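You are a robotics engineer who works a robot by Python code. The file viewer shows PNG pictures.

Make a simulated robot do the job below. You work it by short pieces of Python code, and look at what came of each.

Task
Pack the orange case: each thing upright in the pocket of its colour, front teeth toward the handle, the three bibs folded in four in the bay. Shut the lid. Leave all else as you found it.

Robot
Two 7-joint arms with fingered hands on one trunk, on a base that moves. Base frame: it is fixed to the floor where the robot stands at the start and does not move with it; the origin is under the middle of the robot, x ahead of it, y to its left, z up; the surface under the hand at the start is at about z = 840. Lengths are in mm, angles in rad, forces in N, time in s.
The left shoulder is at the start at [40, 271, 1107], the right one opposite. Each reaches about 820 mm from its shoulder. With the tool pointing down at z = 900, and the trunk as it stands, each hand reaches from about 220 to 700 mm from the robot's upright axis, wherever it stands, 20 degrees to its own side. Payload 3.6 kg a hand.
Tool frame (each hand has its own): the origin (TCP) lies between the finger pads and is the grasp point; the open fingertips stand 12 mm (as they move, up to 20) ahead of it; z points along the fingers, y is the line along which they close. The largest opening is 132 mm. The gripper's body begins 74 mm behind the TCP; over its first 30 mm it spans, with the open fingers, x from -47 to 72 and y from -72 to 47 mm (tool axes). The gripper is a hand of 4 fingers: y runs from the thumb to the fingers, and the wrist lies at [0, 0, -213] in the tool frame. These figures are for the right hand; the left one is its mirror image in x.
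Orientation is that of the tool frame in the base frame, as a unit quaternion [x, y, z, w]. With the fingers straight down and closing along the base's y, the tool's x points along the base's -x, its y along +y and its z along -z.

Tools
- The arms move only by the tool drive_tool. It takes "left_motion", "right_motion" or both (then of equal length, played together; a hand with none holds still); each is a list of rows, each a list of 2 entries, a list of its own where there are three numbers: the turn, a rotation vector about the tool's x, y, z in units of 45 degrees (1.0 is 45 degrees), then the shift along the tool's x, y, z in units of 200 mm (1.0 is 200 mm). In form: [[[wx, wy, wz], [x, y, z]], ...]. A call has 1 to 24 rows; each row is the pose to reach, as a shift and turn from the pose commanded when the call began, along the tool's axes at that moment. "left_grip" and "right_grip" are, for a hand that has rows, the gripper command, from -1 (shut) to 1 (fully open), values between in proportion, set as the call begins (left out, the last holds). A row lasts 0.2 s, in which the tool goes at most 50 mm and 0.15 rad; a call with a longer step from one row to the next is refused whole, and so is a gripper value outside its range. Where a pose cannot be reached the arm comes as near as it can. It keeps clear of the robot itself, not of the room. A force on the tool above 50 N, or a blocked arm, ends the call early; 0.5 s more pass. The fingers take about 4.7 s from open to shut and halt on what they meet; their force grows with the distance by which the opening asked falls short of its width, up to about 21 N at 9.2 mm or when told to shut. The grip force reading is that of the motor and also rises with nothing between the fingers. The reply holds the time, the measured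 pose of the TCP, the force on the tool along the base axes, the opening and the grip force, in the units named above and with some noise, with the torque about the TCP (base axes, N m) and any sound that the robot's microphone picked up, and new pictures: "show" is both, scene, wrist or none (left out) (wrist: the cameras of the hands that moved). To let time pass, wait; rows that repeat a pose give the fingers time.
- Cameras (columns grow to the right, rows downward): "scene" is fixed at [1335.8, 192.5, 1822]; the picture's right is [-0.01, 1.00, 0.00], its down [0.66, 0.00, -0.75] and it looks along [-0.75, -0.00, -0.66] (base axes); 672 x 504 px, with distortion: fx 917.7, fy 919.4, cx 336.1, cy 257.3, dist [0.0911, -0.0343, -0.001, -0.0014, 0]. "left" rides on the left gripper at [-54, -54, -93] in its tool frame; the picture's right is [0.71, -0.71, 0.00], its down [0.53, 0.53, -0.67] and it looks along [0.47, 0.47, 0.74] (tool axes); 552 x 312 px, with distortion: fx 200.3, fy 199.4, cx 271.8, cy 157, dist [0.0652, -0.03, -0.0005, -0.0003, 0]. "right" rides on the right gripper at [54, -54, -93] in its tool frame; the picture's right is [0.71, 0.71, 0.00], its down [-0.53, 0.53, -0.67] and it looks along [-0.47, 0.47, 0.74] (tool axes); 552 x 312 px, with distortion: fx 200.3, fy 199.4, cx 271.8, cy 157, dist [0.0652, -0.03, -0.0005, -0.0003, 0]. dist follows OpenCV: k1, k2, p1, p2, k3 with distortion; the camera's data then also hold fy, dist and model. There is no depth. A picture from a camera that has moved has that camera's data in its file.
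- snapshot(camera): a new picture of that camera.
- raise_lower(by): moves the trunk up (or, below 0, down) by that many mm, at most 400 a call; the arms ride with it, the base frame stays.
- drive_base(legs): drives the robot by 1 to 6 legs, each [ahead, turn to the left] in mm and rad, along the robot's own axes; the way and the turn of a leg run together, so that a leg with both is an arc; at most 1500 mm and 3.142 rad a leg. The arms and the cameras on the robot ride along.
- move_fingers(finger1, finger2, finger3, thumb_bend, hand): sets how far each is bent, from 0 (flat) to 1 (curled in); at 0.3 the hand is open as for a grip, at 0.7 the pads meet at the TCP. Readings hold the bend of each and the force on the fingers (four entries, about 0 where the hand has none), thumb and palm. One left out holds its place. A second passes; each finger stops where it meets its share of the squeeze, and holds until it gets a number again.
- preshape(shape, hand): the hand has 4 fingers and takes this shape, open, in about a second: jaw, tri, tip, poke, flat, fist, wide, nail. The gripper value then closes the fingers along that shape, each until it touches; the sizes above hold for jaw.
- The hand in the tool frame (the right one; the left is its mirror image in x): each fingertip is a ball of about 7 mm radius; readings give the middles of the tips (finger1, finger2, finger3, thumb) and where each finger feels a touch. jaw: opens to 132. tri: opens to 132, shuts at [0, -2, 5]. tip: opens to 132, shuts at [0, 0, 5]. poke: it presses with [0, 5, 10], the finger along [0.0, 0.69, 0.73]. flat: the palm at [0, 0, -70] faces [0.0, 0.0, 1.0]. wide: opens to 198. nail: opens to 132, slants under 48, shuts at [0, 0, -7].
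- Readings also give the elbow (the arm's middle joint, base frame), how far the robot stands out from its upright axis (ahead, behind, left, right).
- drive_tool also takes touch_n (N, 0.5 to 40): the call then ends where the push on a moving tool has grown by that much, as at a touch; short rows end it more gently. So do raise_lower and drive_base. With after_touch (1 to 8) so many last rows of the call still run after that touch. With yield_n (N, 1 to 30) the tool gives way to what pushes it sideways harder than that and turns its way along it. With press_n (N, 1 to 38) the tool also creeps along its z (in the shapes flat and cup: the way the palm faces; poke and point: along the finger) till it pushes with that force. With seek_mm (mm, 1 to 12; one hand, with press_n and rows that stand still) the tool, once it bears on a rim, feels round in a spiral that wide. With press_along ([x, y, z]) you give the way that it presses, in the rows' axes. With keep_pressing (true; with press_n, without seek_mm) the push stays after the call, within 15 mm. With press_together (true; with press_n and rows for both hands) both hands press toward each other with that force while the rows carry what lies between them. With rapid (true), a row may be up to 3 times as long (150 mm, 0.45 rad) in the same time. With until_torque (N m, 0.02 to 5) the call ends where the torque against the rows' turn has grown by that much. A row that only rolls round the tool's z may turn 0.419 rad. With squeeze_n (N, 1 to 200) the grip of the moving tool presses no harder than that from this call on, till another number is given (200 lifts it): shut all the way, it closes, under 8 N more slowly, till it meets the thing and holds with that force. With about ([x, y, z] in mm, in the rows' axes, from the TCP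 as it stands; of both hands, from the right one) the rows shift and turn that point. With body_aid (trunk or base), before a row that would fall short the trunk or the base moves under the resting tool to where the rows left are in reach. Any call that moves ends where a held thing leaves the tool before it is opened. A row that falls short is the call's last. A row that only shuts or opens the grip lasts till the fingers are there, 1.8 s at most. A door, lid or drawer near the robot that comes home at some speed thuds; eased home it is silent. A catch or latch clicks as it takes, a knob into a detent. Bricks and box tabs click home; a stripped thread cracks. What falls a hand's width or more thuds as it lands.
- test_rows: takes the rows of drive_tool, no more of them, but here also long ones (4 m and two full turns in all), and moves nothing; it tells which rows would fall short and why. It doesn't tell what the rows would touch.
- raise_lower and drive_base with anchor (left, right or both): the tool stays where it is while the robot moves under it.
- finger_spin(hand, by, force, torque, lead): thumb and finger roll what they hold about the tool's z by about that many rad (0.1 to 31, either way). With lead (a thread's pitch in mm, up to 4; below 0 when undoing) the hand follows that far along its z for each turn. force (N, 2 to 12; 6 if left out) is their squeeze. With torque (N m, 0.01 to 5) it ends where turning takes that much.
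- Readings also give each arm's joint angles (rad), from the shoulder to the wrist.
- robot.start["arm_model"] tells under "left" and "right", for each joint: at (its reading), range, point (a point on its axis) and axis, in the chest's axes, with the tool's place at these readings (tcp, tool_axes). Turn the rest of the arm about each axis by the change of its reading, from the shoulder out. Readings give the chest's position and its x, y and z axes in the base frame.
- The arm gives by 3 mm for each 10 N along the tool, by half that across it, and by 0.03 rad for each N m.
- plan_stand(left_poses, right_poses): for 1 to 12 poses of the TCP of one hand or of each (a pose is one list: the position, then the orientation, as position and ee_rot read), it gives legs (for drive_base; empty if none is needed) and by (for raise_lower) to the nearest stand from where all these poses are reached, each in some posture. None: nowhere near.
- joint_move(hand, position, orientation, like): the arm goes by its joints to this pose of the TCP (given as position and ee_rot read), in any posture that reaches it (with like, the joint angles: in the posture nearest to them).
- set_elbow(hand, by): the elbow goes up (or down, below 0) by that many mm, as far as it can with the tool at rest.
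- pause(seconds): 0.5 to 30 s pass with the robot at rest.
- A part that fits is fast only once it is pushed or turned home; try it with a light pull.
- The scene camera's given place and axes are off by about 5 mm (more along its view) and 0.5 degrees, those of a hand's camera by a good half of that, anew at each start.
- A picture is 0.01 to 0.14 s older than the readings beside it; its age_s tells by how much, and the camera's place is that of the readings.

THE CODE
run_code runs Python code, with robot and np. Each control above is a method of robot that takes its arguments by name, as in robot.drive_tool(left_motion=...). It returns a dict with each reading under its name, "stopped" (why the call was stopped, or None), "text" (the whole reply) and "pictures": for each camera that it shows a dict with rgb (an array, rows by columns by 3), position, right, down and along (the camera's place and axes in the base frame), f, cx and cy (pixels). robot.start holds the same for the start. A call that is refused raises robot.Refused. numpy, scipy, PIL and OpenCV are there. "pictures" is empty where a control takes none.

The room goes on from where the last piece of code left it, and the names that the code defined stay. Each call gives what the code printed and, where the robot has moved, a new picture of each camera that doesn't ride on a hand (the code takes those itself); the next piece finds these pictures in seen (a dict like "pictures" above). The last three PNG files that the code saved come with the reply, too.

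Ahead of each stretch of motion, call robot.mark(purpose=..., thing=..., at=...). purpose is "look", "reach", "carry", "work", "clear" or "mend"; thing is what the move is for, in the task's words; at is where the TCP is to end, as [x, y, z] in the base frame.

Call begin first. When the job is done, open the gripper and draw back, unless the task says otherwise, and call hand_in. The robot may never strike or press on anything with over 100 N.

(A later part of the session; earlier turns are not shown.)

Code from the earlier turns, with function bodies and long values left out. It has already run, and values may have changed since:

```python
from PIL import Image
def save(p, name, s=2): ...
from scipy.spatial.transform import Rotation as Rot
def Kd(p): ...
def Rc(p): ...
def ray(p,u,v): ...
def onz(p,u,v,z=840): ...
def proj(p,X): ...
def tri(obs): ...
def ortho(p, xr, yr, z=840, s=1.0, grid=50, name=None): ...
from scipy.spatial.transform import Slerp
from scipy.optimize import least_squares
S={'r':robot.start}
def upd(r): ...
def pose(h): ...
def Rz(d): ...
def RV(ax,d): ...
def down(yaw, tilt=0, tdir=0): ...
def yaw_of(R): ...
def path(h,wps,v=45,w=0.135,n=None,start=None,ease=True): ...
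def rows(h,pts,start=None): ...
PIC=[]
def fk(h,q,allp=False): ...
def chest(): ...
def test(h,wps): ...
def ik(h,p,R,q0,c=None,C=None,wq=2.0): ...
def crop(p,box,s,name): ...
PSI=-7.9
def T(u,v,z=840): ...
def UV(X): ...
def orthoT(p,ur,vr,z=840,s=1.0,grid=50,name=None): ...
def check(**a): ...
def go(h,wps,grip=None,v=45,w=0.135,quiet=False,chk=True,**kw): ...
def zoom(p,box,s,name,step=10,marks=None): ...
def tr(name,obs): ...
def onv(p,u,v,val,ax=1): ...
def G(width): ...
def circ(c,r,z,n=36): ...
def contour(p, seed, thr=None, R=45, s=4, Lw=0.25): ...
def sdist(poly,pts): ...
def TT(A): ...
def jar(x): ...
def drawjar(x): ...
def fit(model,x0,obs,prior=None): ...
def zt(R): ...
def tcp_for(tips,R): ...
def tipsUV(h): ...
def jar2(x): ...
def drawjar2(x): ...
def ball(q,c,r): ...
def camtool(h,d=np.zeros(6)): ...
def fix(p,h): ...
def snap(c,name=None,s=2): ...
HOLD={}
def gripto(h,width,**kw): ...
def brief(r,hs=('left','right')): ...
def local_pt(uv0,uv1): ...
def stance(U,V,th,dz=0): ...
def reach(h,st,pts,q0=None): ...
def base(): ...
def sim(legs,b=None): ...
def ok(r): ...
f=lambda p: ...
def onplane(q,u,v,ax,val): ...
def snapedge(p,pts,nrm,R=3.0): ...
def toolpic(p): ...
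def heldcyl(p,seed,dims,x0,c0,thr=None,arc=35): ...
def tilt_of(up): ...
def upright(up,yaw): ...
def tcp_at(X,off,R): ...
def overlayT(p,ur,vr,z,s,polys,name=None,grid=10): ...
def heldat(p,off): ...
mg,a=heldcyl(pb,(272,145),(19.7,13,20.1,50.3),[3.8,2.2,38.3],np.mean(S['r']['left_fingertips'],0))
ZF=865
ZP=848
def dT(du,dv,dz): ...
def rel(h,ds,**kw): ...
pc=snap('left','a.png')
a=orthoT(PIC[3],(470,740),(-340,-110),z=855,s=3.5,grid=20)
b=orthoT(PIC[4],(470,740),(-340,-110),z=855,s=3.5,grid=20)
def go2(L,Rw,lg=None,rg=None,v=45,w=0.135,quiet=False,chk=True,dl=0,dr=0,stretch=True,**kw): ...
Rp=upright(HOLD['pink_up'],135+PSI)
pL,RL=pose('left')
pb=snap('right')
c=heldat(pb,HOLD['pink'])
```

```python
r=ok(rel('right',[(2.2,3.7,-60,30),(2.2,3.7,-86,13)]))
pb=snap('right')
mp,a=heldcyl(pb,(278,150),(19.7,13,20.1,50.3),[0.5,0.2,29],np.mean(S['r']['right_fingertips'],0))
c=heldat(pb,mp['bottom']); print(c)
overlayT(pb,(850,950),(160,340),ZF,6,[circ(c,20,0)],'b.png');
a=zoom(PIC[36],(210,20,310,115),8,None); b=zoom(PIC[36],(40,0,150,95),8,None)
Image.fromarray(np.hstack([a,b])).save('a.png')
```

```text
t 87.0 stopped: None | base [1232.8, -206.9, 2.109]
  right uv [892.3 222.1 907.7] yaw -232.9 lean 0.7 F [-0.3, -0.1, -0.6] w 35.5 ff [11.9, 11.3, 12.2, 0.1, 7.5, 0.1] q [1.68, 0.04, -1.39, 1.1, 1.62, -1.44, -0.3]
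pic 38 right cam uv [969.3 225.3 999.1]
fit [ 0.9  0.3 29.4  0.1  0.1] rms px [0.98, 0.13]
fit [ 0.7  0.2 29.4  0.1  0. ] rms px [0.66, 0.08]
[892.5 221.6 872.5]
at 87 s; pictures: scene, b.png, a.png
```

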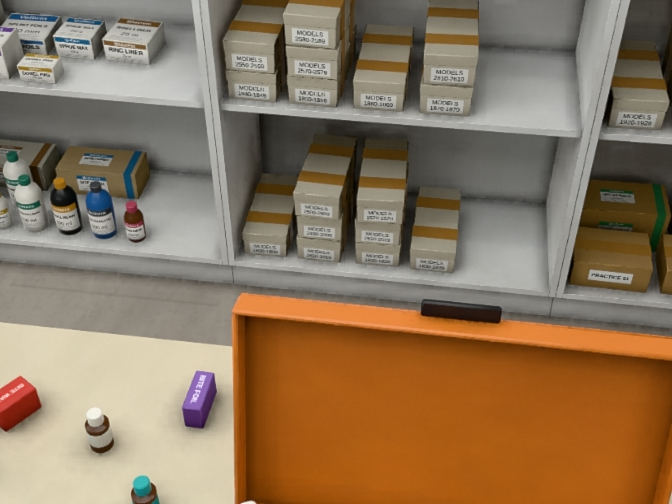

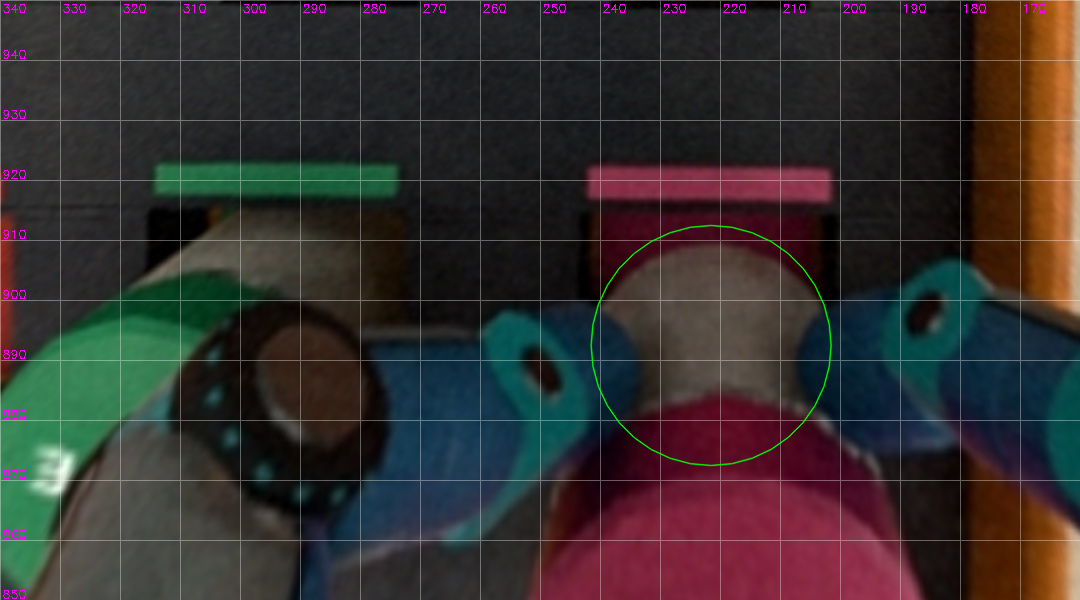

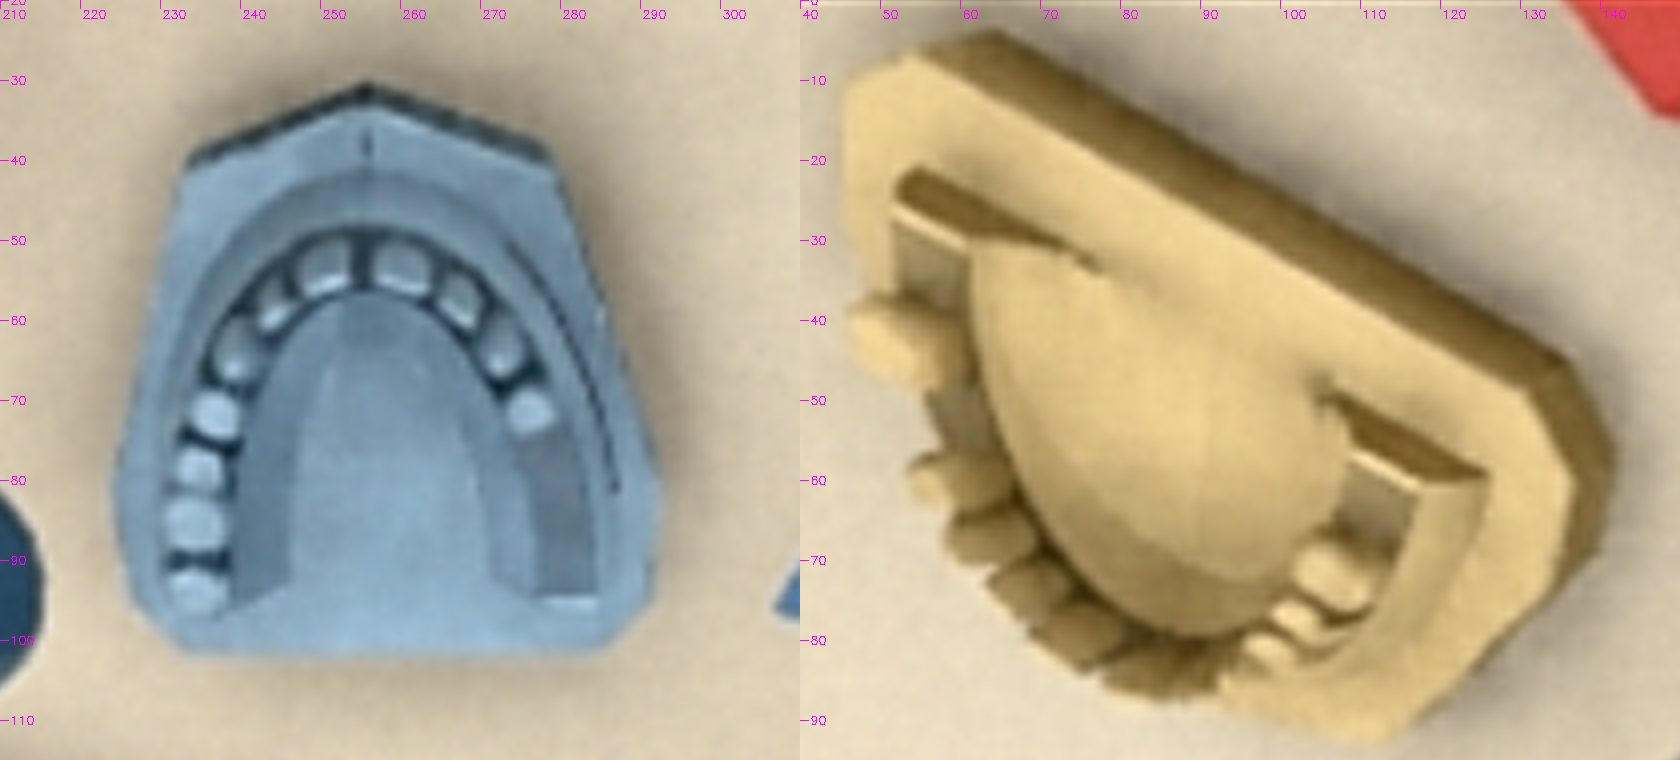

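```python
r=rel('right',[(0.6,0.4,-3,3),(0.6,0.4,-29,5)],touch_n=3)
pc=snap('right','a.png'); print(heldat(pc,mp['bottom']))
for z in (850,854): print(z,[UV(onz(PIC[36],*uv,z))[:2] for uv in [(255.8,33.5),(233,41.7),(224,81),(226.5,96),(233,102),(285,101.5),(291,95.5),(292.6,81),(279,41.5)]])
print('bottom',[UV(onz(PIC[36],*uv,840))[:2] for uv in [(255.8,30.3),(233.5,39),(278.5,38.5)]])
print('yellow rear bottom',[UV(onz(PIC[36],*uv,840))[:2] for uv in [(65,3.7),(135.5,44.5),(142,56)]],[[UV(onz(PIC[36],*uv,z))[:2] for uv in [(53,6.7),(130,49),(136.8,60)]] for z in (850,854)])
```

```text
t 89.2 stopped: stopped in row 7 (right hand): the force on the tool changed by as much as was asked; the commanded pose now lies on the row's line, as far along as the tool got | base [1232.8, -206.9, 2.109]
  right uv [893.7 223.1 883.4] yaw -232.9 lean 0.7 F [-1.0, 0.1, 0.6] w 35.5 ff [11.7, 11.6, 12.3, 0.0, 7.6, 0.0] q [1.65, 0.03, -1.44, 1.09, 1.61, -1.4, -0.31]
pic 39 right cam uv [970.7 226.2 974.8]
[893.7 222.5 848.3]
850 [array([ 656.1, -174.7]), array([ 640.2, -191.6]), array([ 645.8, -231.7]), array([ 654.3, -246.8]), array([ 663.6, -250. ]), array([ 716.6, -218.9]), array([ 718.6, -209.2]), array([ 710.8, -194.4]), array([ 678.4, -169.5])]
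854 [array([ 656. , -173.8]), array([ 640.3, -190.5]), array([ 645.8, -229.9]), array([ 654.2, -244.6]), array([ 663.3, -247.8]), array([ 715.3, -217.3]), array([ 717.3, -207.7]), array([ 709.7, -193.2]), array([ 677.8, -168.7])]
bottom [array([ 655.4, -174.4]), array([ 639.4, -192. ]), array([ 678. , -169.3])]
yellow rear bottom [array([ 498.1, -241.3]), array([ 556.8, -246.3]), array([ 563.5, -254.6])] [[array([ 494.9, -244. ]), array([ 556.5, -248.2]), array([ 563.1, -255.9])], [array([ 497.6, -241.9]), array([ 558.2, -246. ]), array([ 564.7, -253.6])]]
at 89 s; pictures: scene, a.png
```

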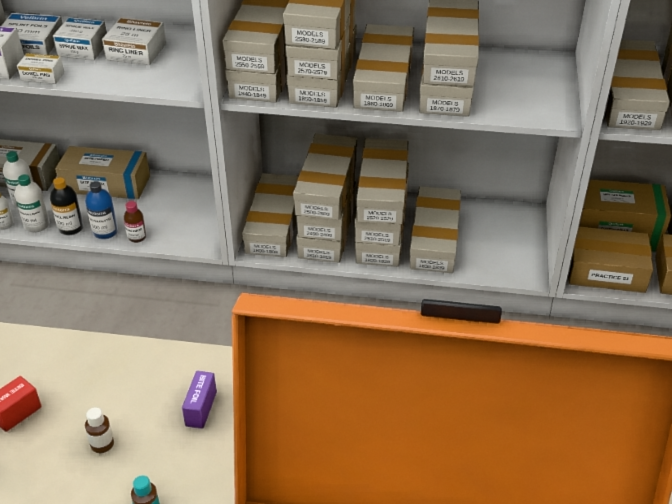

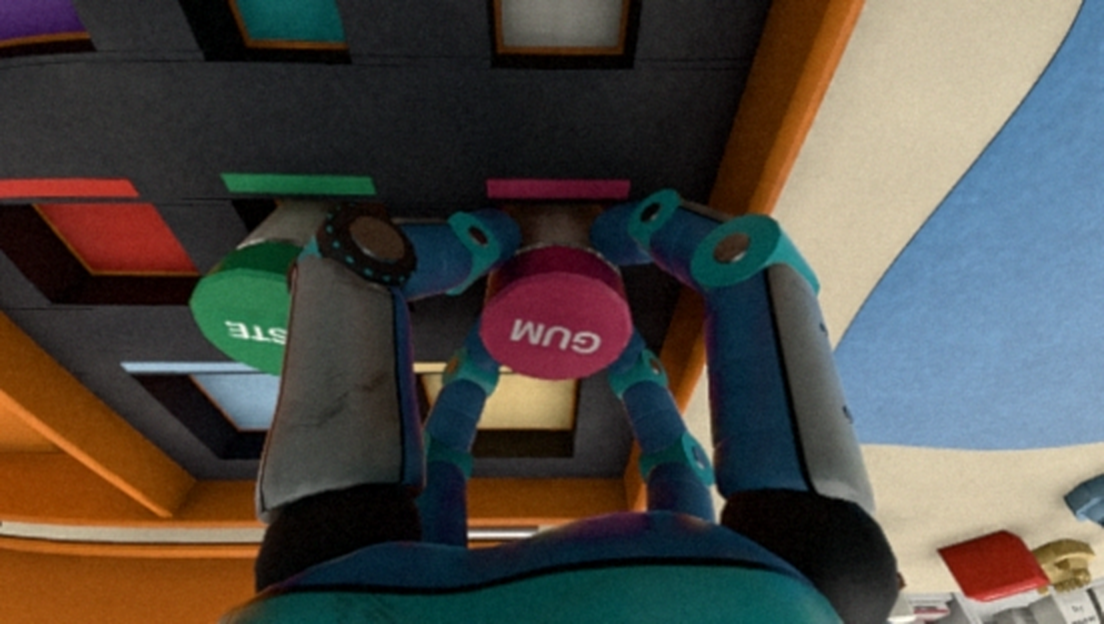

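```python
robot.mark(purpose='clear',thing='pink jar',at=T(1120,330,1010).tolist())
r=gripto('right',52)
pR,RR=pose('right'); Rb=down(157.5)
robot.mark(purpose='reach',thing='blue tooth model',at=T(674,-206,915).tolist())
r=ok(go2([(T(674,-206,950),Rb),(T(674,-206,915),Rb)],[(pR+[0,0,55],RR,25),(T(1000,270,990),RR),(T(1120,340,1010),RR)]))
pa=snap('left','a.png')
zoom(pa,(215,45,335,165),8,'b.png');
```

```text
t 90.3 stopped: None | base [1232.8, -206.9, 2.109]
  right uv [893.9 223.3 883. ] yaw -232.9 lean 0.6 F [-0.1, -0.1, -0.3] w 52.9 ff [0.2, 0.1, 0.0, 0.0, 0.0, 0.0] q [1.65, 0.03, -1.44, 1.09, 1.61, -1.4, -0.3]
t 92.7 stopped: None | base [1232.8, -206.9, 2.109]
  left uv [ 673.8 -205.9  915.3] yaw -202.5 lean 0.3 F [-0.3, 0.6, -0.5] w 87.7 ff [0.0, 0.0, 0.0, 0.0, 0.0, 0.1] q [1.12, 2.22, -1.59, 2.18, -1.39, 1.03, -0.79]
  right uv [1119.5  339.6 1010.1] yaw -232.9 lean 0.8 F [-0.4, 0.0, -0.2] w 53.3 ff [0.1, 0.1, 0.0, 0.1, 0.0, 0.1] q [1.64, 0.93, -1.26, 2.06, 1.78, -1.54, -0.2]
pic 40 left cam uv [ 630.4 -136.7 1008.6]
at 93 s; pictures: scene, a.png, b.png
```

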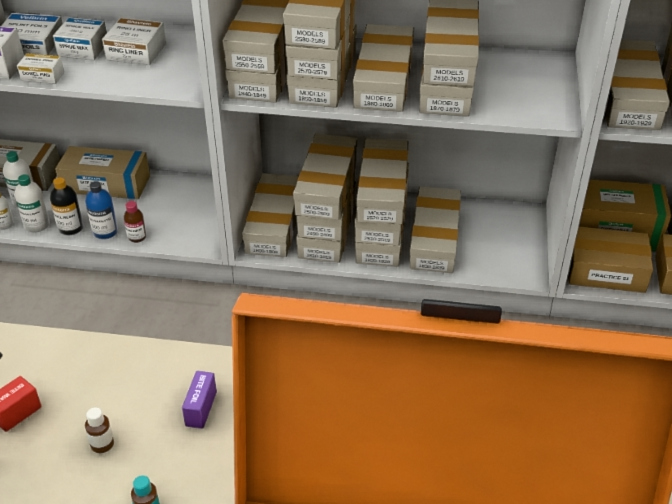

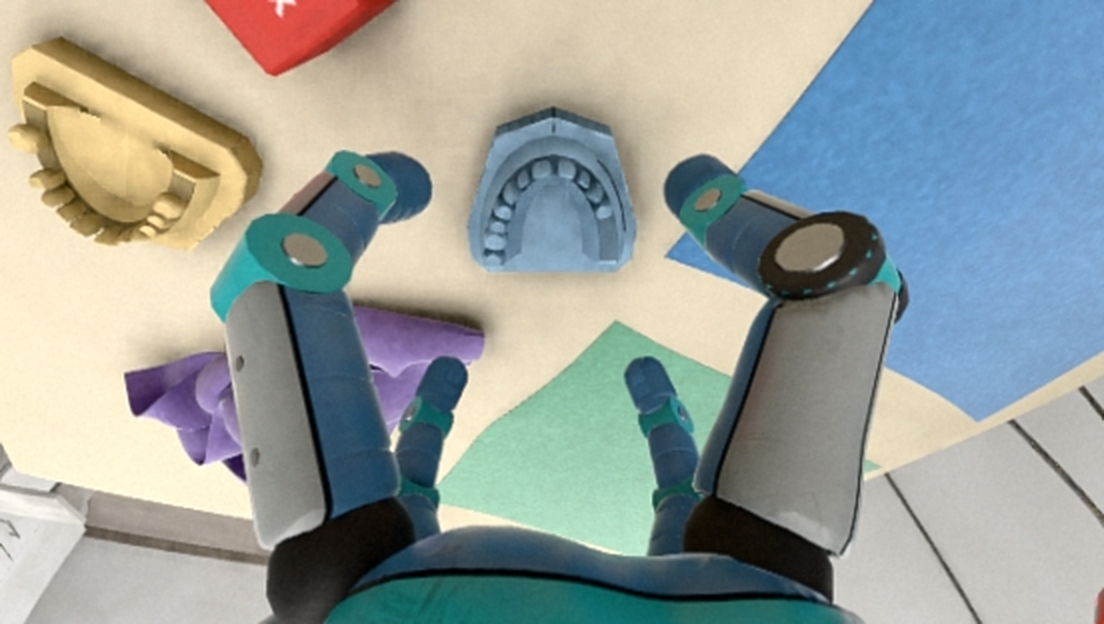

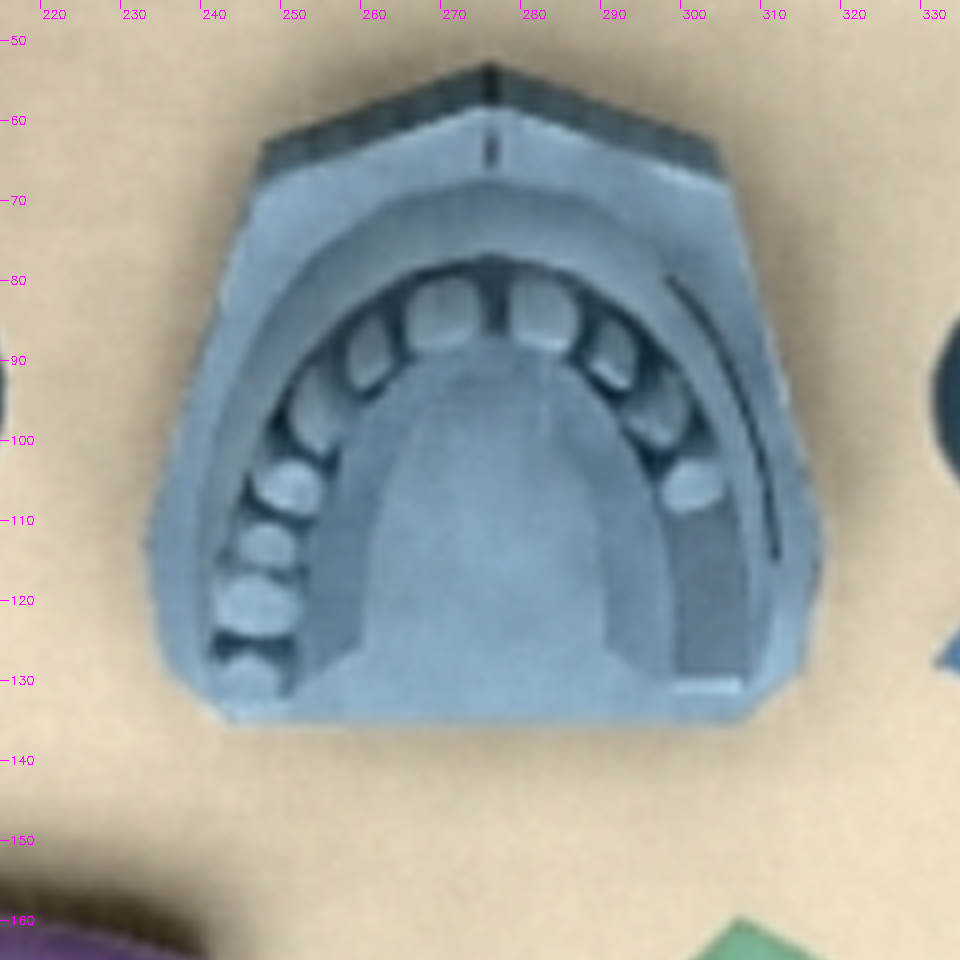

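```python
def zof(p,bot,top,z0=840):
    B=onz(p,*bot,z0); r=ray(p,*top); o=np.array(p['position']); t=np.dot(B[:2]-o[:2],r[:2])/np.dot(r[:2],r[:2]); return UV(o+t*r)
print('plate top',zof(PIC[40],(276.3,52.8),(276.3,58.3)))
tr('tip bottom',[(40,276.3,52.8),(36,255.8,30.3)]); tr('rear corner',[(40,308,135),(36,285,101.5)]); tr('ridge end top',[(40,307.7,130.6),(36,284.5,95.3)]); tr('premolar',[(40,301.3,105.5),(36,276.2,71.3)])
p=PIC[36]; A=UV(onz(p,125.5,59,854)); B=UV(onz(p,54.5,21,854)); print(A,B)
for uv in [(117.5,60.5),(108.5,56),(51.5,25)]: print(onv(p,*uv,np.mean([A[1],B[1]])))
def rot_ortho(p,c,az,z,half=55,s=7):
    # top view with azimuth az pointing up, centred on c (table axes)
    q=dict(p); R=Rz(-(az+PSI)); o=T(c[0],c[1],0); q['position']=R.apply(np.array(p['position'])-o)
    for k in ['right','down','along']: q[k]=R.apply(p[k])
    return ortho(q,(-half,half),(-half,half),z,s,10)
Image.fromarray(np.hstack([rot_ortho(PIC[40],(672.6,-203.2),120.4,z) for z in (854,866)])).save('a.png')
```

```text
plate top [ 655.5 -174.6  853.2]
tip bottom xyz [ 625.1 -262.3  842.6] uv [ 655.3 -173.9  842.6] [array([ 0., -0.]), array([-0.,  0.])]
rear corner xyz [ 678.3 -312.1  856.1] uv [ 714.8 -215.9  856.1] [array([-0.4,  0.3]), array([ 0.3, -0.3])]
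ridge end top xyz [ 672.7 -303.3  863.1] uv [ 708.  -207.9  863.1] [array([ 0.2, -0.2]), array([-0.2,  0.1])]
premolar xyz [ 653.5 -281.   870.5] uv [ 685.9 -188.6  870.5] [array([ 0.2, -0.2]), array([-0.2,  0.2])]
[ 555.1 -258.1  854. ] [ 498. -254.  854.]
[ 554.1 -256.   866.2]
[ 546.6 -256.   865.7]
[ 498.8 -256.   858.9]
at 93 s; pictures: a.png
```

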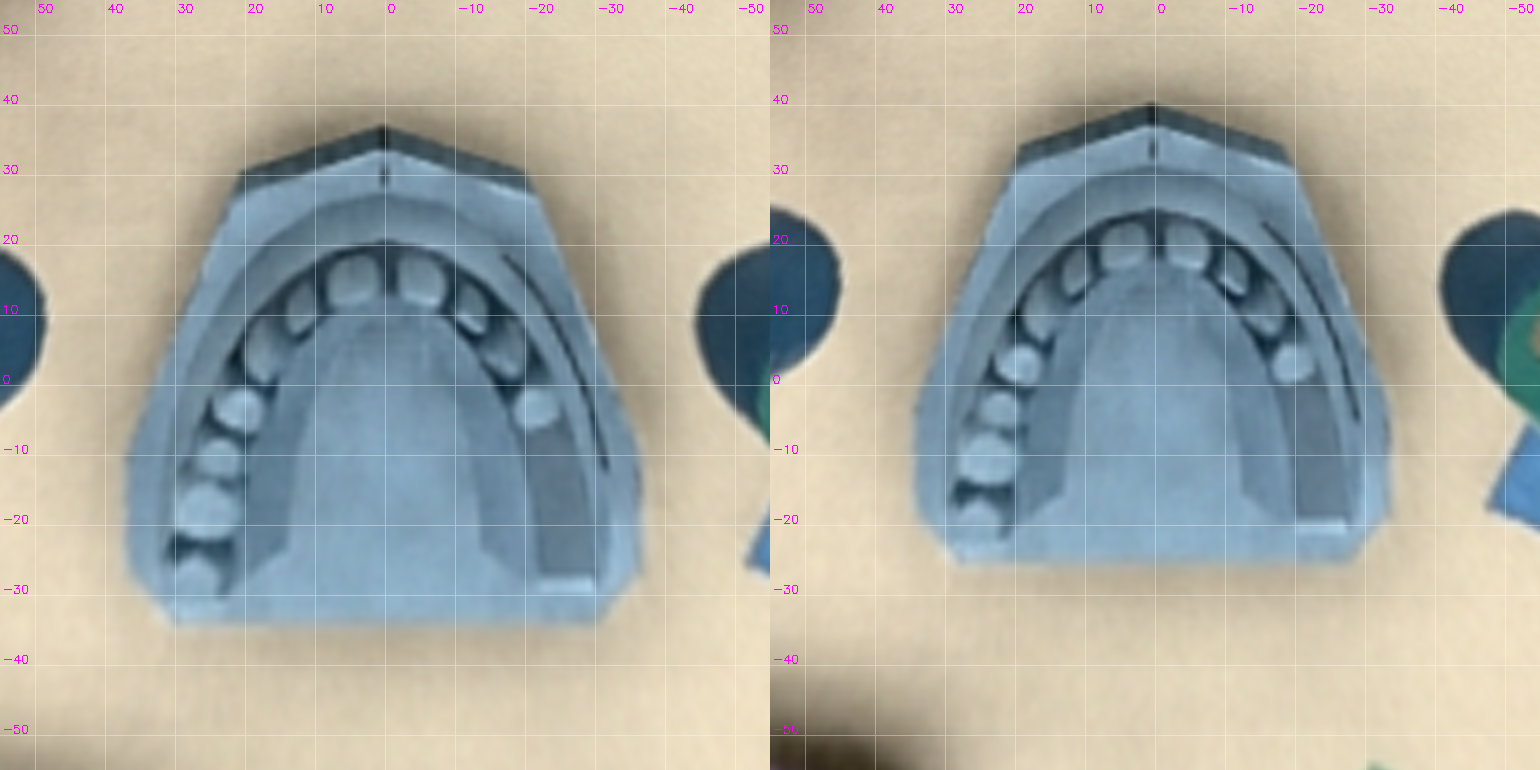

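```python
def bend(r): return float(0.3+(73-r)/167.)
def fingers(h,r1,r2,r3,rt):
    a={k:bend(v) for k,v in zip(['finger1','finger2','finger3','thumb_bend'],[r1,r2,r3,rt]) if v is not None}
    r=upd(robot.move_fingers(hand=h,**a)); print('tips',r[h+'_fingertips'],'ff',r[h+'_finger forces'],r['stopped']); return r
def az(a): return np.array([np.cos(np.radians(a)),np.sin(np.radians(a))])
cb=np.array([672.6,-203.2])-1.2*az(120.4)+0.2*az(210.4)
fingers('left',50,62,62,50)
r=ok(go('left',[(T(*cb,885),Rb,25),(T(*cb,862),Rb,15)]))
r=go('left',[(T(*cb,848),Rb)],v=3,touch_n=1.5)
pa=snap('left','a.png'); print(tipsUV('left'))
```

```text
tips [[-50.6, -1.2, 4.8], [-0.4, 63.7, 6.7], [61.2, -0.2, 5.8], [-0.4, -51.6, 5.1]] ff [0.0, 0.0, 0.1, 0.1, 0.0, 0.0] None
t 94.8 stopped: None | base [1232.8, -207.0, 2.109]
  left uv [ 672.9 -203.9  861.4] yaw -202.6 lean 0.2 F [0.2, 0.5, -0.2] w 57.4 ff [0.0, 0.0, 0.1, 0.0, 0.0, 0.0] q [1.03, 2.11, -1.68, 2.15, -1.49, 0.86, -0.73]
t 96.5 stopped: stopped in row 5 (left hand): the force on the tool changed by as much as was asked; the commanded pose now lies on the row's line, as far along as the tool got | base [1232.8, -206.9, 2.109]
  left uv [ 673.  -203.9  850.8] yaw -202.6 lean 0.3 F [0.7, 0.6, 0.6] w 57.4 ff [1.0, 0.0, 0.0, 0.1, 0.0, 0.0] q [1.02, 2.09, -1.69, 2.14, -1.52, 0.83, -0.71]
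pic 41 left cam uv [ 630.  -135.5  944.7]
[[ 624.4 -189.9  846.2]
 [ 656.4 -265.4  844. ]
 [ 734.3 -220.   844.4]
 [ 685.7 -153.9  845.8]]
at 96 s; pictures: scene, a.png
```

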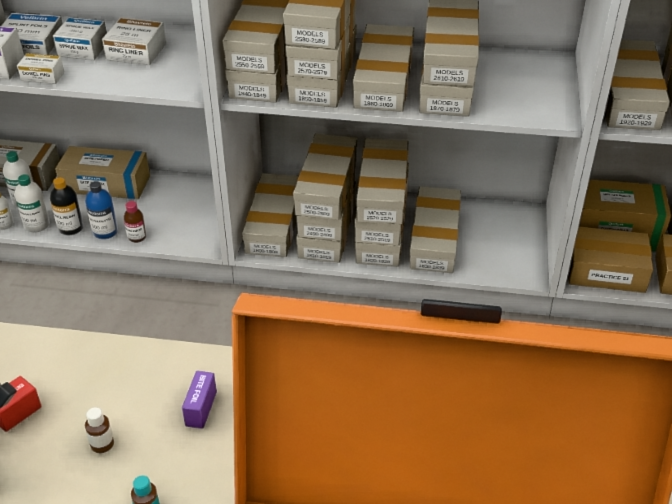

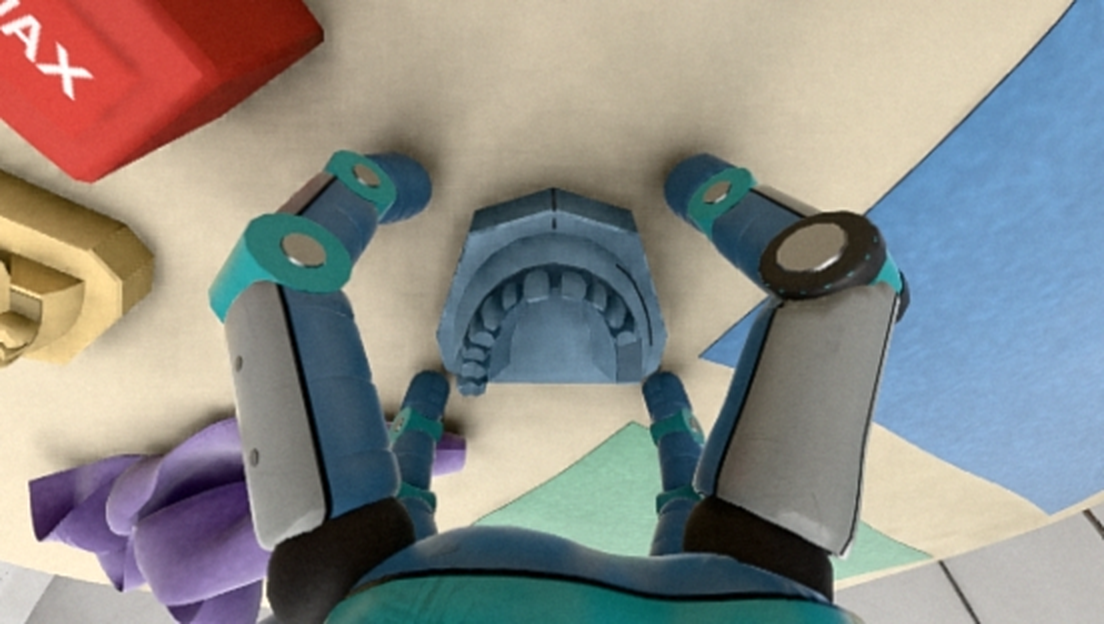

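```python
r=rel('left',[(0,0,2.5)])
r=fingers('left',30,42,42,30); print(r.get('left_touch'))
pa=snap('left','a.png'); print(tipsUV('left'))
```

```text
t 97.2 stopped: None | base [1232.8, -206.9, 2.109]
  left uv [ 673.3 -204.6  853.1] yaw -202.6 lean 0.3 F [0.2, 0.5, -0.7] w 57.0 ff [0.0, 0.0, 0.0, 0.0, 0.1, 0.0] q [1.02, 2.09, -1.68, 2.14, -1.51, 0.83, -0.71]
tips [[-37.8, -0.2, 6.2], [-0.2, 57.9, 6.1], [49.8, 0.2, 7.0], [0.2, -28.6, 4.9]] ff [1.7, 5.7, 1.4, 0.0, 5.6, 0.1] None
[[-33.6, 1.7, 5.9], [0.4, 53.0, 6.2], [45.0, 0.8, 7.0], [-2.0, -24.7, 5.3]]
pic 42 left cam uv [ 630.1 -135.8  947. ]
[[ 636.8 -194.7  847.2]
 [ 658.4 -260.4  847. ]
 [ 721.4 -217.3  846. ]
 [ 680.7 -176.9  848.3]]
at 98 s; pictures: scene, a.png
```

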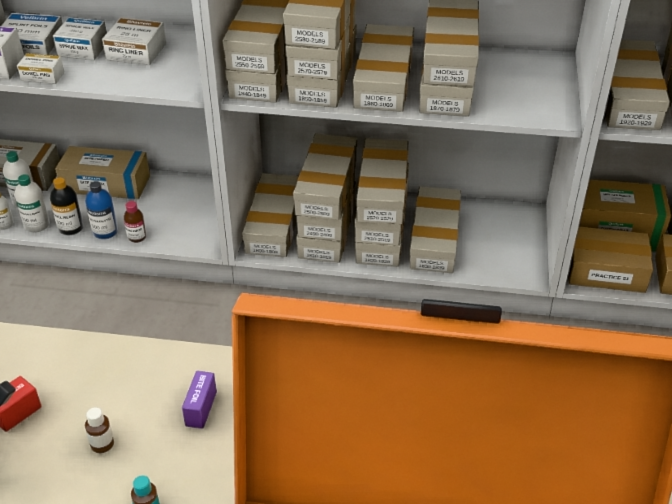

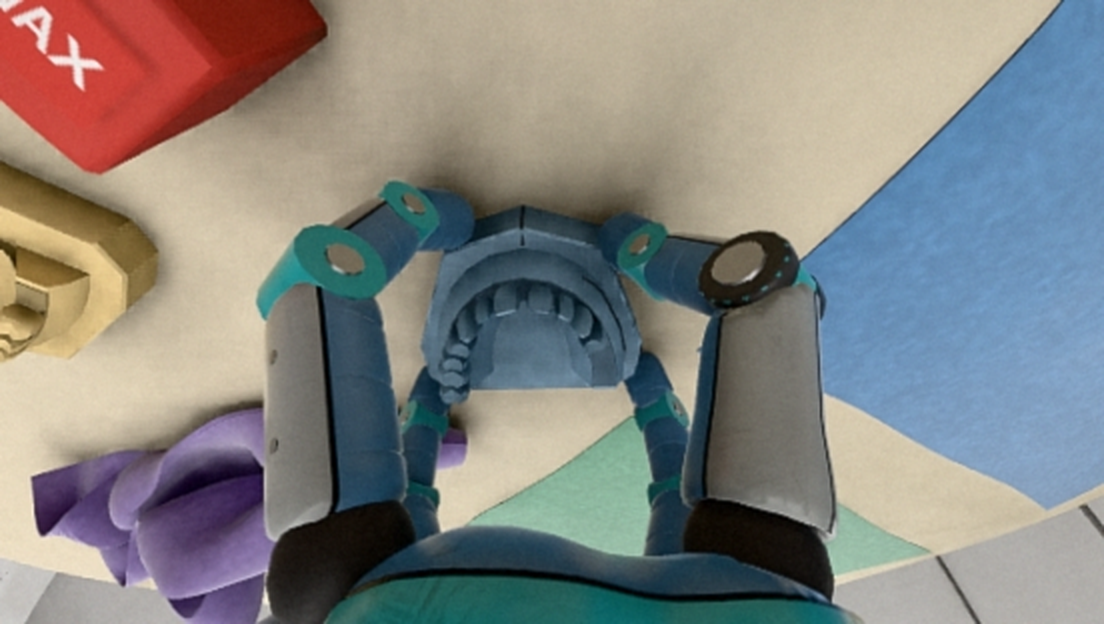

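```python
Image.fromarray(np.hstack([zoom(PIC[41],(205,85,345,210),6,None),zoom(PIC[42],(200,85,340,210),6,None)])).save('a.png')
```

```text
at 98 s; pictures: a.png
```

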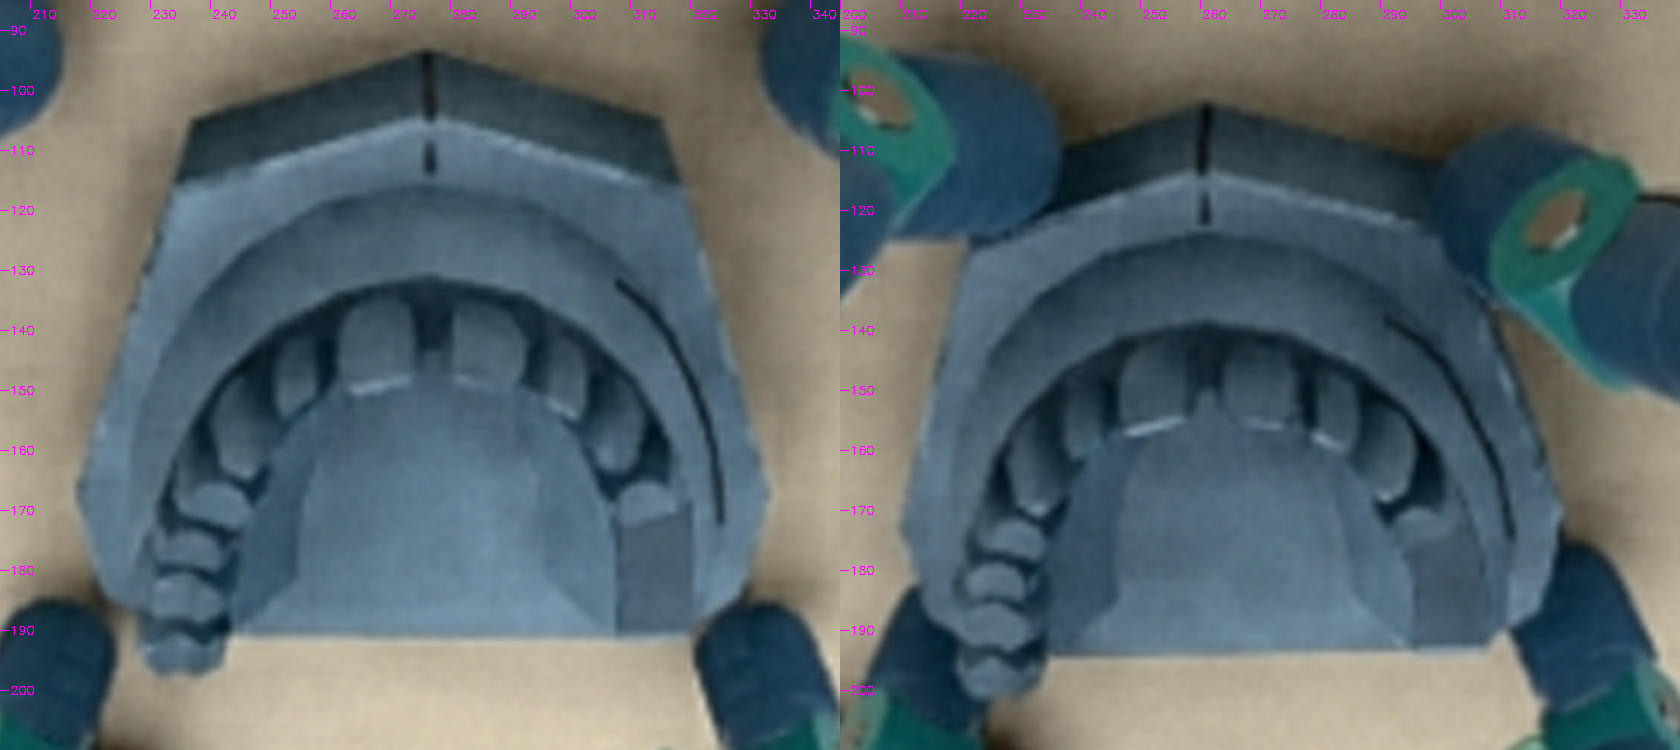

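```python
r=fingers('left',30,None,42,None); print(r.get('left_touch'))
pb=snap('left')
r=rel('left',[(0,0,12,6)]); print(r.get('left_touch'))
pc=snap('left')
Image.fromarray(np.hstack([zoom(pb,(200,85,340,210),6,None),zoom(pc,(200,85,340,210),6,None)])).save('a.png')
```

```text
tips [[-37.2, 0.2, 6.1], [1.3, 55.5, 7.3], [50.0, 0.2, 6.0], [-0.2, -32.2, 6.5]] ff [4.7, 3.9, 2.1, 0.0, 0.6, 0.0] None
[[-33.4, 2.1, 6.1], [-0.1, 51.4, 7.6], [45.1, 1.0, 5.7], [-1.9, -27.2, 5.7]]
pic 43 left cam uv [ 630.2 -135.7  947. ]
t 100.2 stopped: None | base [1232.8, -206.9, 2.109]
  left uv [ 672.8 -204.5  864.9] yaw -202.6 lean 0.3 F [0.2, 0.6, -1.2] w 34.4 ff [4.6, 4.0, 2.0, 0.0, 0.7, 0.0] q [1.03, 2.12, -1.66, 2.15, -1.48, 0.86, -0.73]
[[-32.6, 1.8, 5.8], [1.1, 51.9, 6.7], [43.9, 0.7, 6.4], [-2.3, -27.4, 6.4]]
pic 44 left cam uv [ 629.4 -135.5  958.6]
at 100 s; pictures: scene, a.png
```

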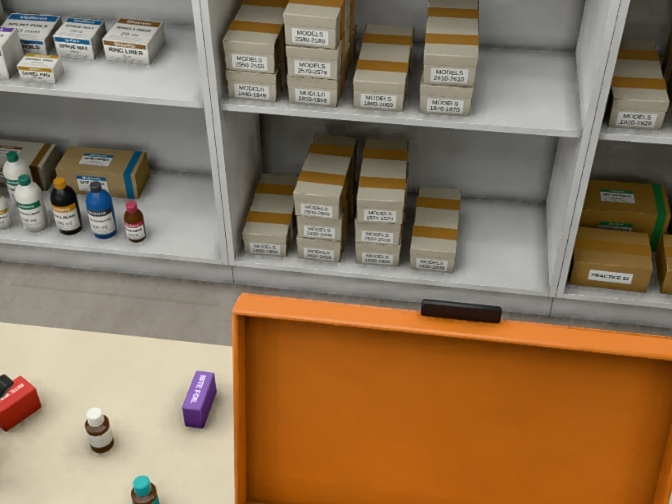

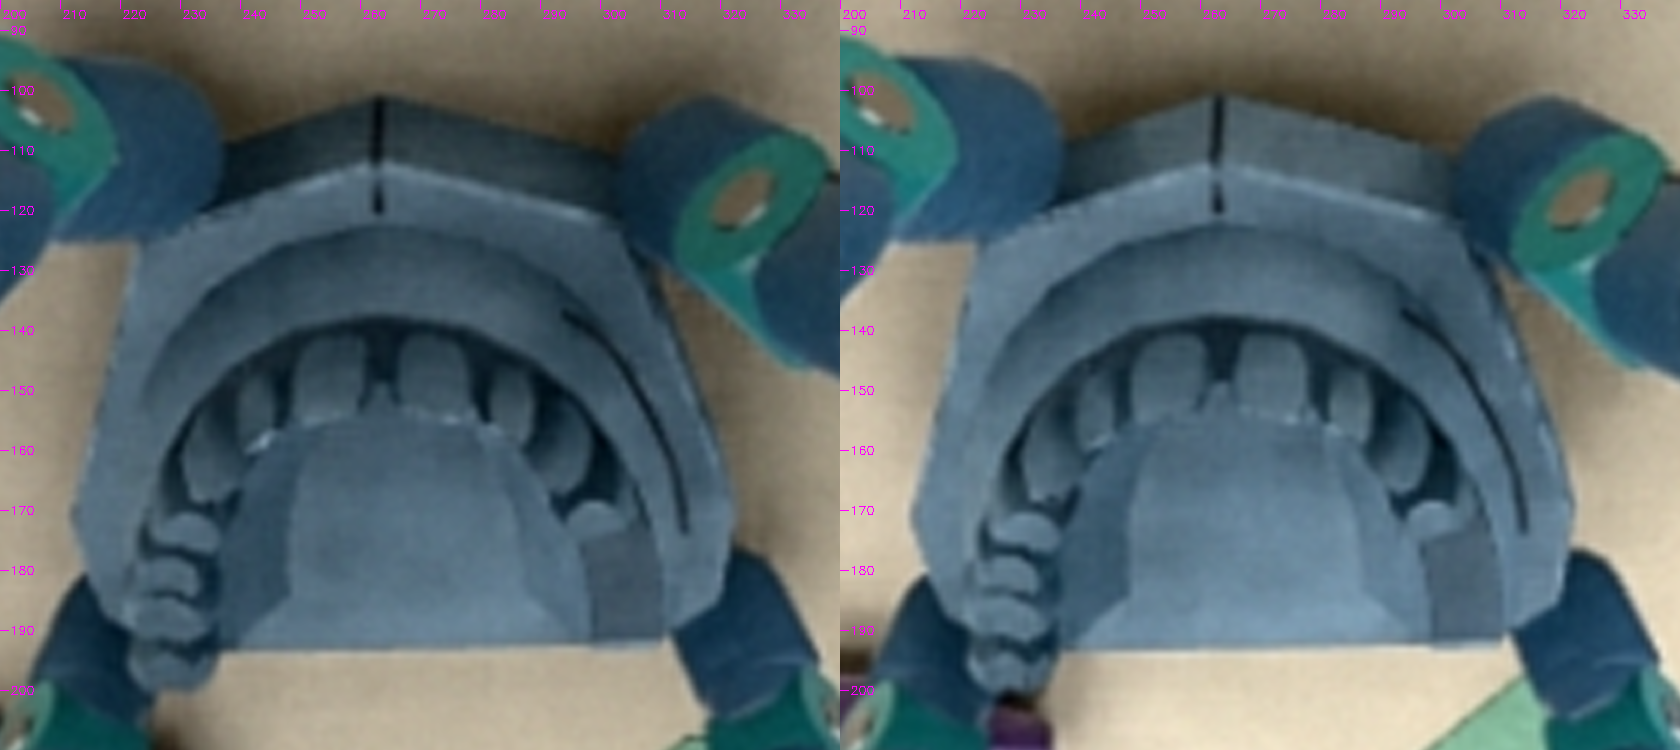

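```python
r=fingers('left',24,43,37,19); print(r.get('left_touch'))
pb=snap('left')
zoom(pb,(200,85,340,210),7,'a.png');
```

```text
tips [[-37.6, -0.1, 6.8], [-0.5, 57.3, 7.0], [49.9, 0.3, 6.1], [0.2, -30.2, 7.4]] ff [3.0, 4.0, 2.8, 0.0, 3.1, 0.0] None
[[-33.7, 2.2, 6.8], [-0.2, 51.6, 7.4], [43.4, 0.9, 6.1], [-1.9, -26.0, 8.5]]
pic 45 left cam uv [ 629.3 -135.7  958.6]
at 101 s; pictures: scene, a.png
```

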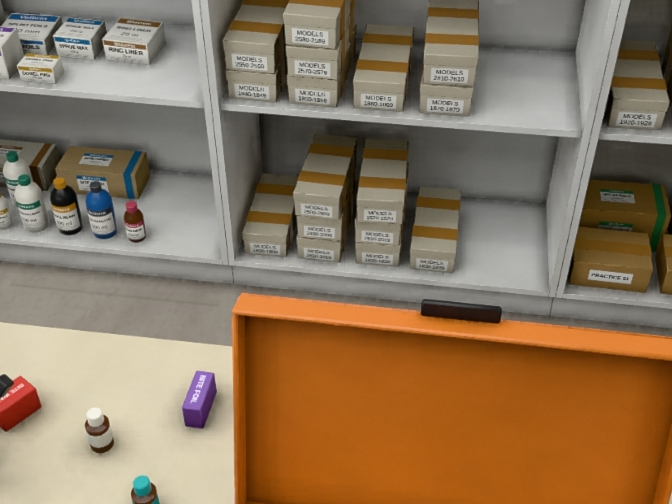

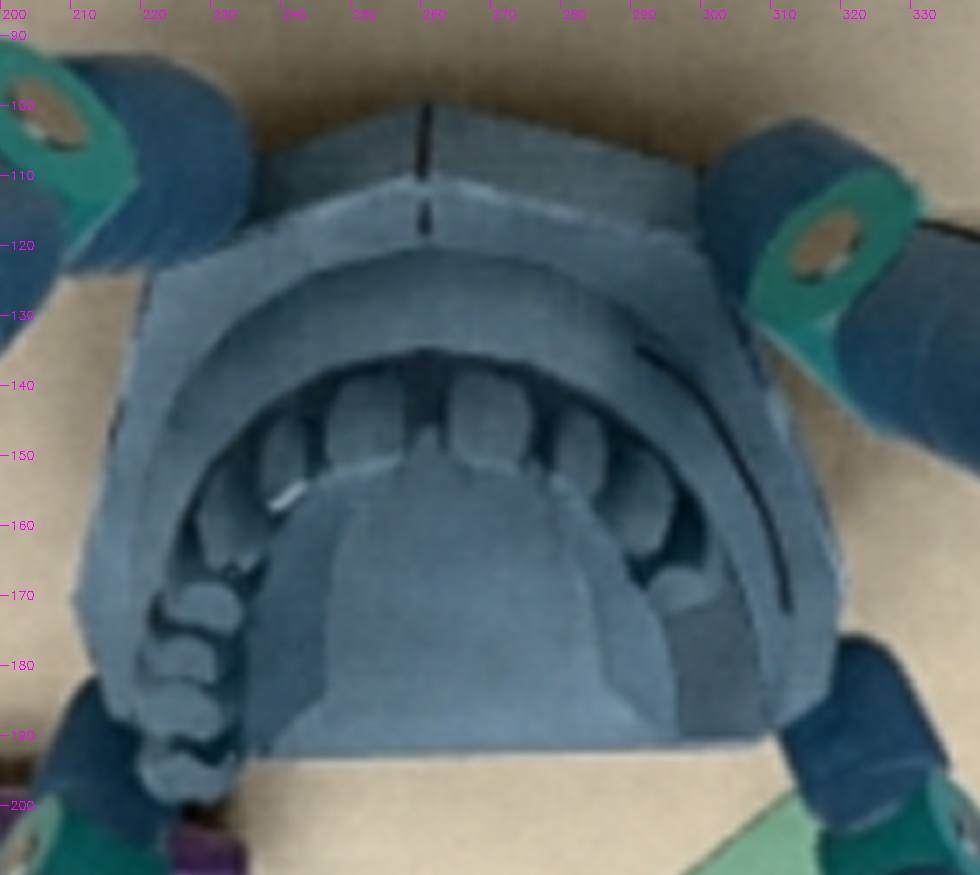

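```python
f40=[(276.3,52.8),(276.3,58.3),(233,112.5),(235.5,128.5),(318,112),(315.5,129),(308,135),(298.3,79.3),(312,115),(247,68.3),(306,68)]
f41=[(276.2,93.2),(276.5,104.3),(217.7,167.5),(222.5,184.5),(333.3,167),(327.7,184),(319,190.7),(307.7,131.7),(325,172),(233.7,115.5),(318.7,115.7)]
X=np.array([UV(tri([(PIC[40],*a),(PIC[41],*b)])[0]) for a,b in zip(f40,f41)]); print(X)
ztop=np.mean(X[[1,2,3,4,5,6,9,10],2]); print(ztop)
Xb=np.array([UV(onz(PIC[41],*b,z)) for b,z in zip(f41,[ztop-13]+[ztop]*6+[X[7,2],X[8,2],ztop,ztop])])
rear=np.array([UV(onz(PIC[41],*b,ztop)) for b in [(244,191),(319,190.7)]])
azb=np.degrees(np.arctan2(*(rear[1]-rear[0])[[1,0]]))+90; A=Rz(-azb).apply(Xb); xr=Rz(-azb).apply(rear)[:,0].mean()
o=np.array([(A[1,0]+xr)/2,(A[2,1]+A[3,1]+A[4,1]+A[5,1])/4,ztop-13]); MB=A-o; print(azb,xr-o[0],'\n',MB)
PLATE=np.array([(33.6,0),(27,21.5),(-10,36.6),(-27,36.6),(-33.6,30.3),(-33.6,-30.3),(-27,-36.6),(-10,-36.6),(27,-21.5)])
def pnp(p,M,uv,c0,R0_):
    q=toolpic(p)
    def f(x): return (proj(q,c0+x[:3]+(Rot.from_rotvec(np.radians(x[3:]))*R0_).apply(M))-np.array(uv)).ravel()
    s=least_squares(lambda x:np.concatenate([f(x),x[3:5]/3]),np.zeros(6)); print('pnp',s.x,'rms',np.sqrt(np.mean(f(s.x)**2)).round(2))
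    return c0+s.x[:3],Rot.from_rotvec(np.radians(s.x[3:]))*R0_
tp,tR=PIC[41]['tool']; Rm0=tR.inv()*Rz(azb+PSI); c0=tR.inv().apply(T(*Rz(azb).apply(o))-tp); print(c0)
f45={0:(261,99.3),1:(260.5,110.3),2:(210.5,171),3:(215,187),4:(320.7,169),5:(318,184.5),6:(310,191),7:(291,134.3),8:(312.3,172.3),9:(221.5,124)}
cB,RB=pnp(PIC[45],MB[list(f45)],list(f45.values()),c0,Rm0); print(cB)
```

```text
[[ 655.1 -173.9  843. ]
 [ 655.2 -174.3  854.6]
 [ 645.6 -229.5  855.5]
 [ 654.1 -243.7  855.3]
 [ 707.7 -192.4  855.3]
 [ 718.2 -208.5  852.7]
 [ 715.8 -216.3  854.4]
 [ 675.9 -177.3  858.8]
 [ 703.3 -195.9  858.9]
 [ 640.1 -191.5  853.1]
 [ 677.8 -169.3  853. ]]
854.2425713853779
121.01341175266006 -33.66072153208734 
 [[ 33.4  -0.7   0. ]
 [ 33.7  -0.7  13. ]
 [ -9.8  36.4  13. ]
 [-26.3  36.3  13. ]
 [ -9.9 -36.7  13. ]
 [-26.4 -36.   13. ]
 [-33.7 -31.2  13. ]
 [ 20.5 -16.7  17.6]
 [ -9.6 -30.6  17.6]
 [ 27.6  21.1  13. ]
 [ 27.1 -22.2  13. ]]
[-0.7 -2.4 10.4]
pnp [-1.3  8.6  2.9 -0.3  0.3 -2.2] rms 0.69
[-2.   6.3 13.3]
at 101 s; pictures: none, as the robot has not moved
```

```python
Rpl=Rz(PSI)*RB.inv(); pL,RL=pose('left')
mid=Slerp([0,1],Rot.concatenate([RL,Rpl]))
robot.mark(purpose='carry',thing='blue tooth model',at=tcp_at(T(797,355.5,865),cB,Rpl).tolist())
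r=ok(go('left',[(pL+[0,0,50],RL,20),(T(740,-130,955),mid(0.2)),(T(825,60,965),mid(0.55)),(T(815,270,965),mid(0.92)),(tcp_at(T(797,355.5,950),cB,Rpl),Rpl,25)],v=35))
pa=snap('left','a.png')
def plate_at(p,c,R): return np.array([UV(p['tool'][0]+p['tool'][1].apply(c+R.apply([x,y,0]))) for x,y in PLATE])
pl=plate_at(pa,cB,RB); print(heldat(pa,cB))
overlayT(pa,(740,880),(270,430),ZF,6,[pl],'b.png');
```

```text
t 105.7 stopped: None | base [1232.8, -207.0, 2.109]
  left uv [798.8 350.7 962.6] yaw 34.0 lean 1.2 F [0.3, 0.5, -1.6] w 33.7 ff [3.0, 3.9, 2.7, 0.0, 3.1, 0.1] q [1.6, 0.46, -1.29, 0.92, -1.5, 1.58, -2.31]
pic 46 left cam uv [ 878.1  345.7 1057.7]
[794.9 354.9 950. ]
at 106 s; pictures: scene, a.png, b.png
```

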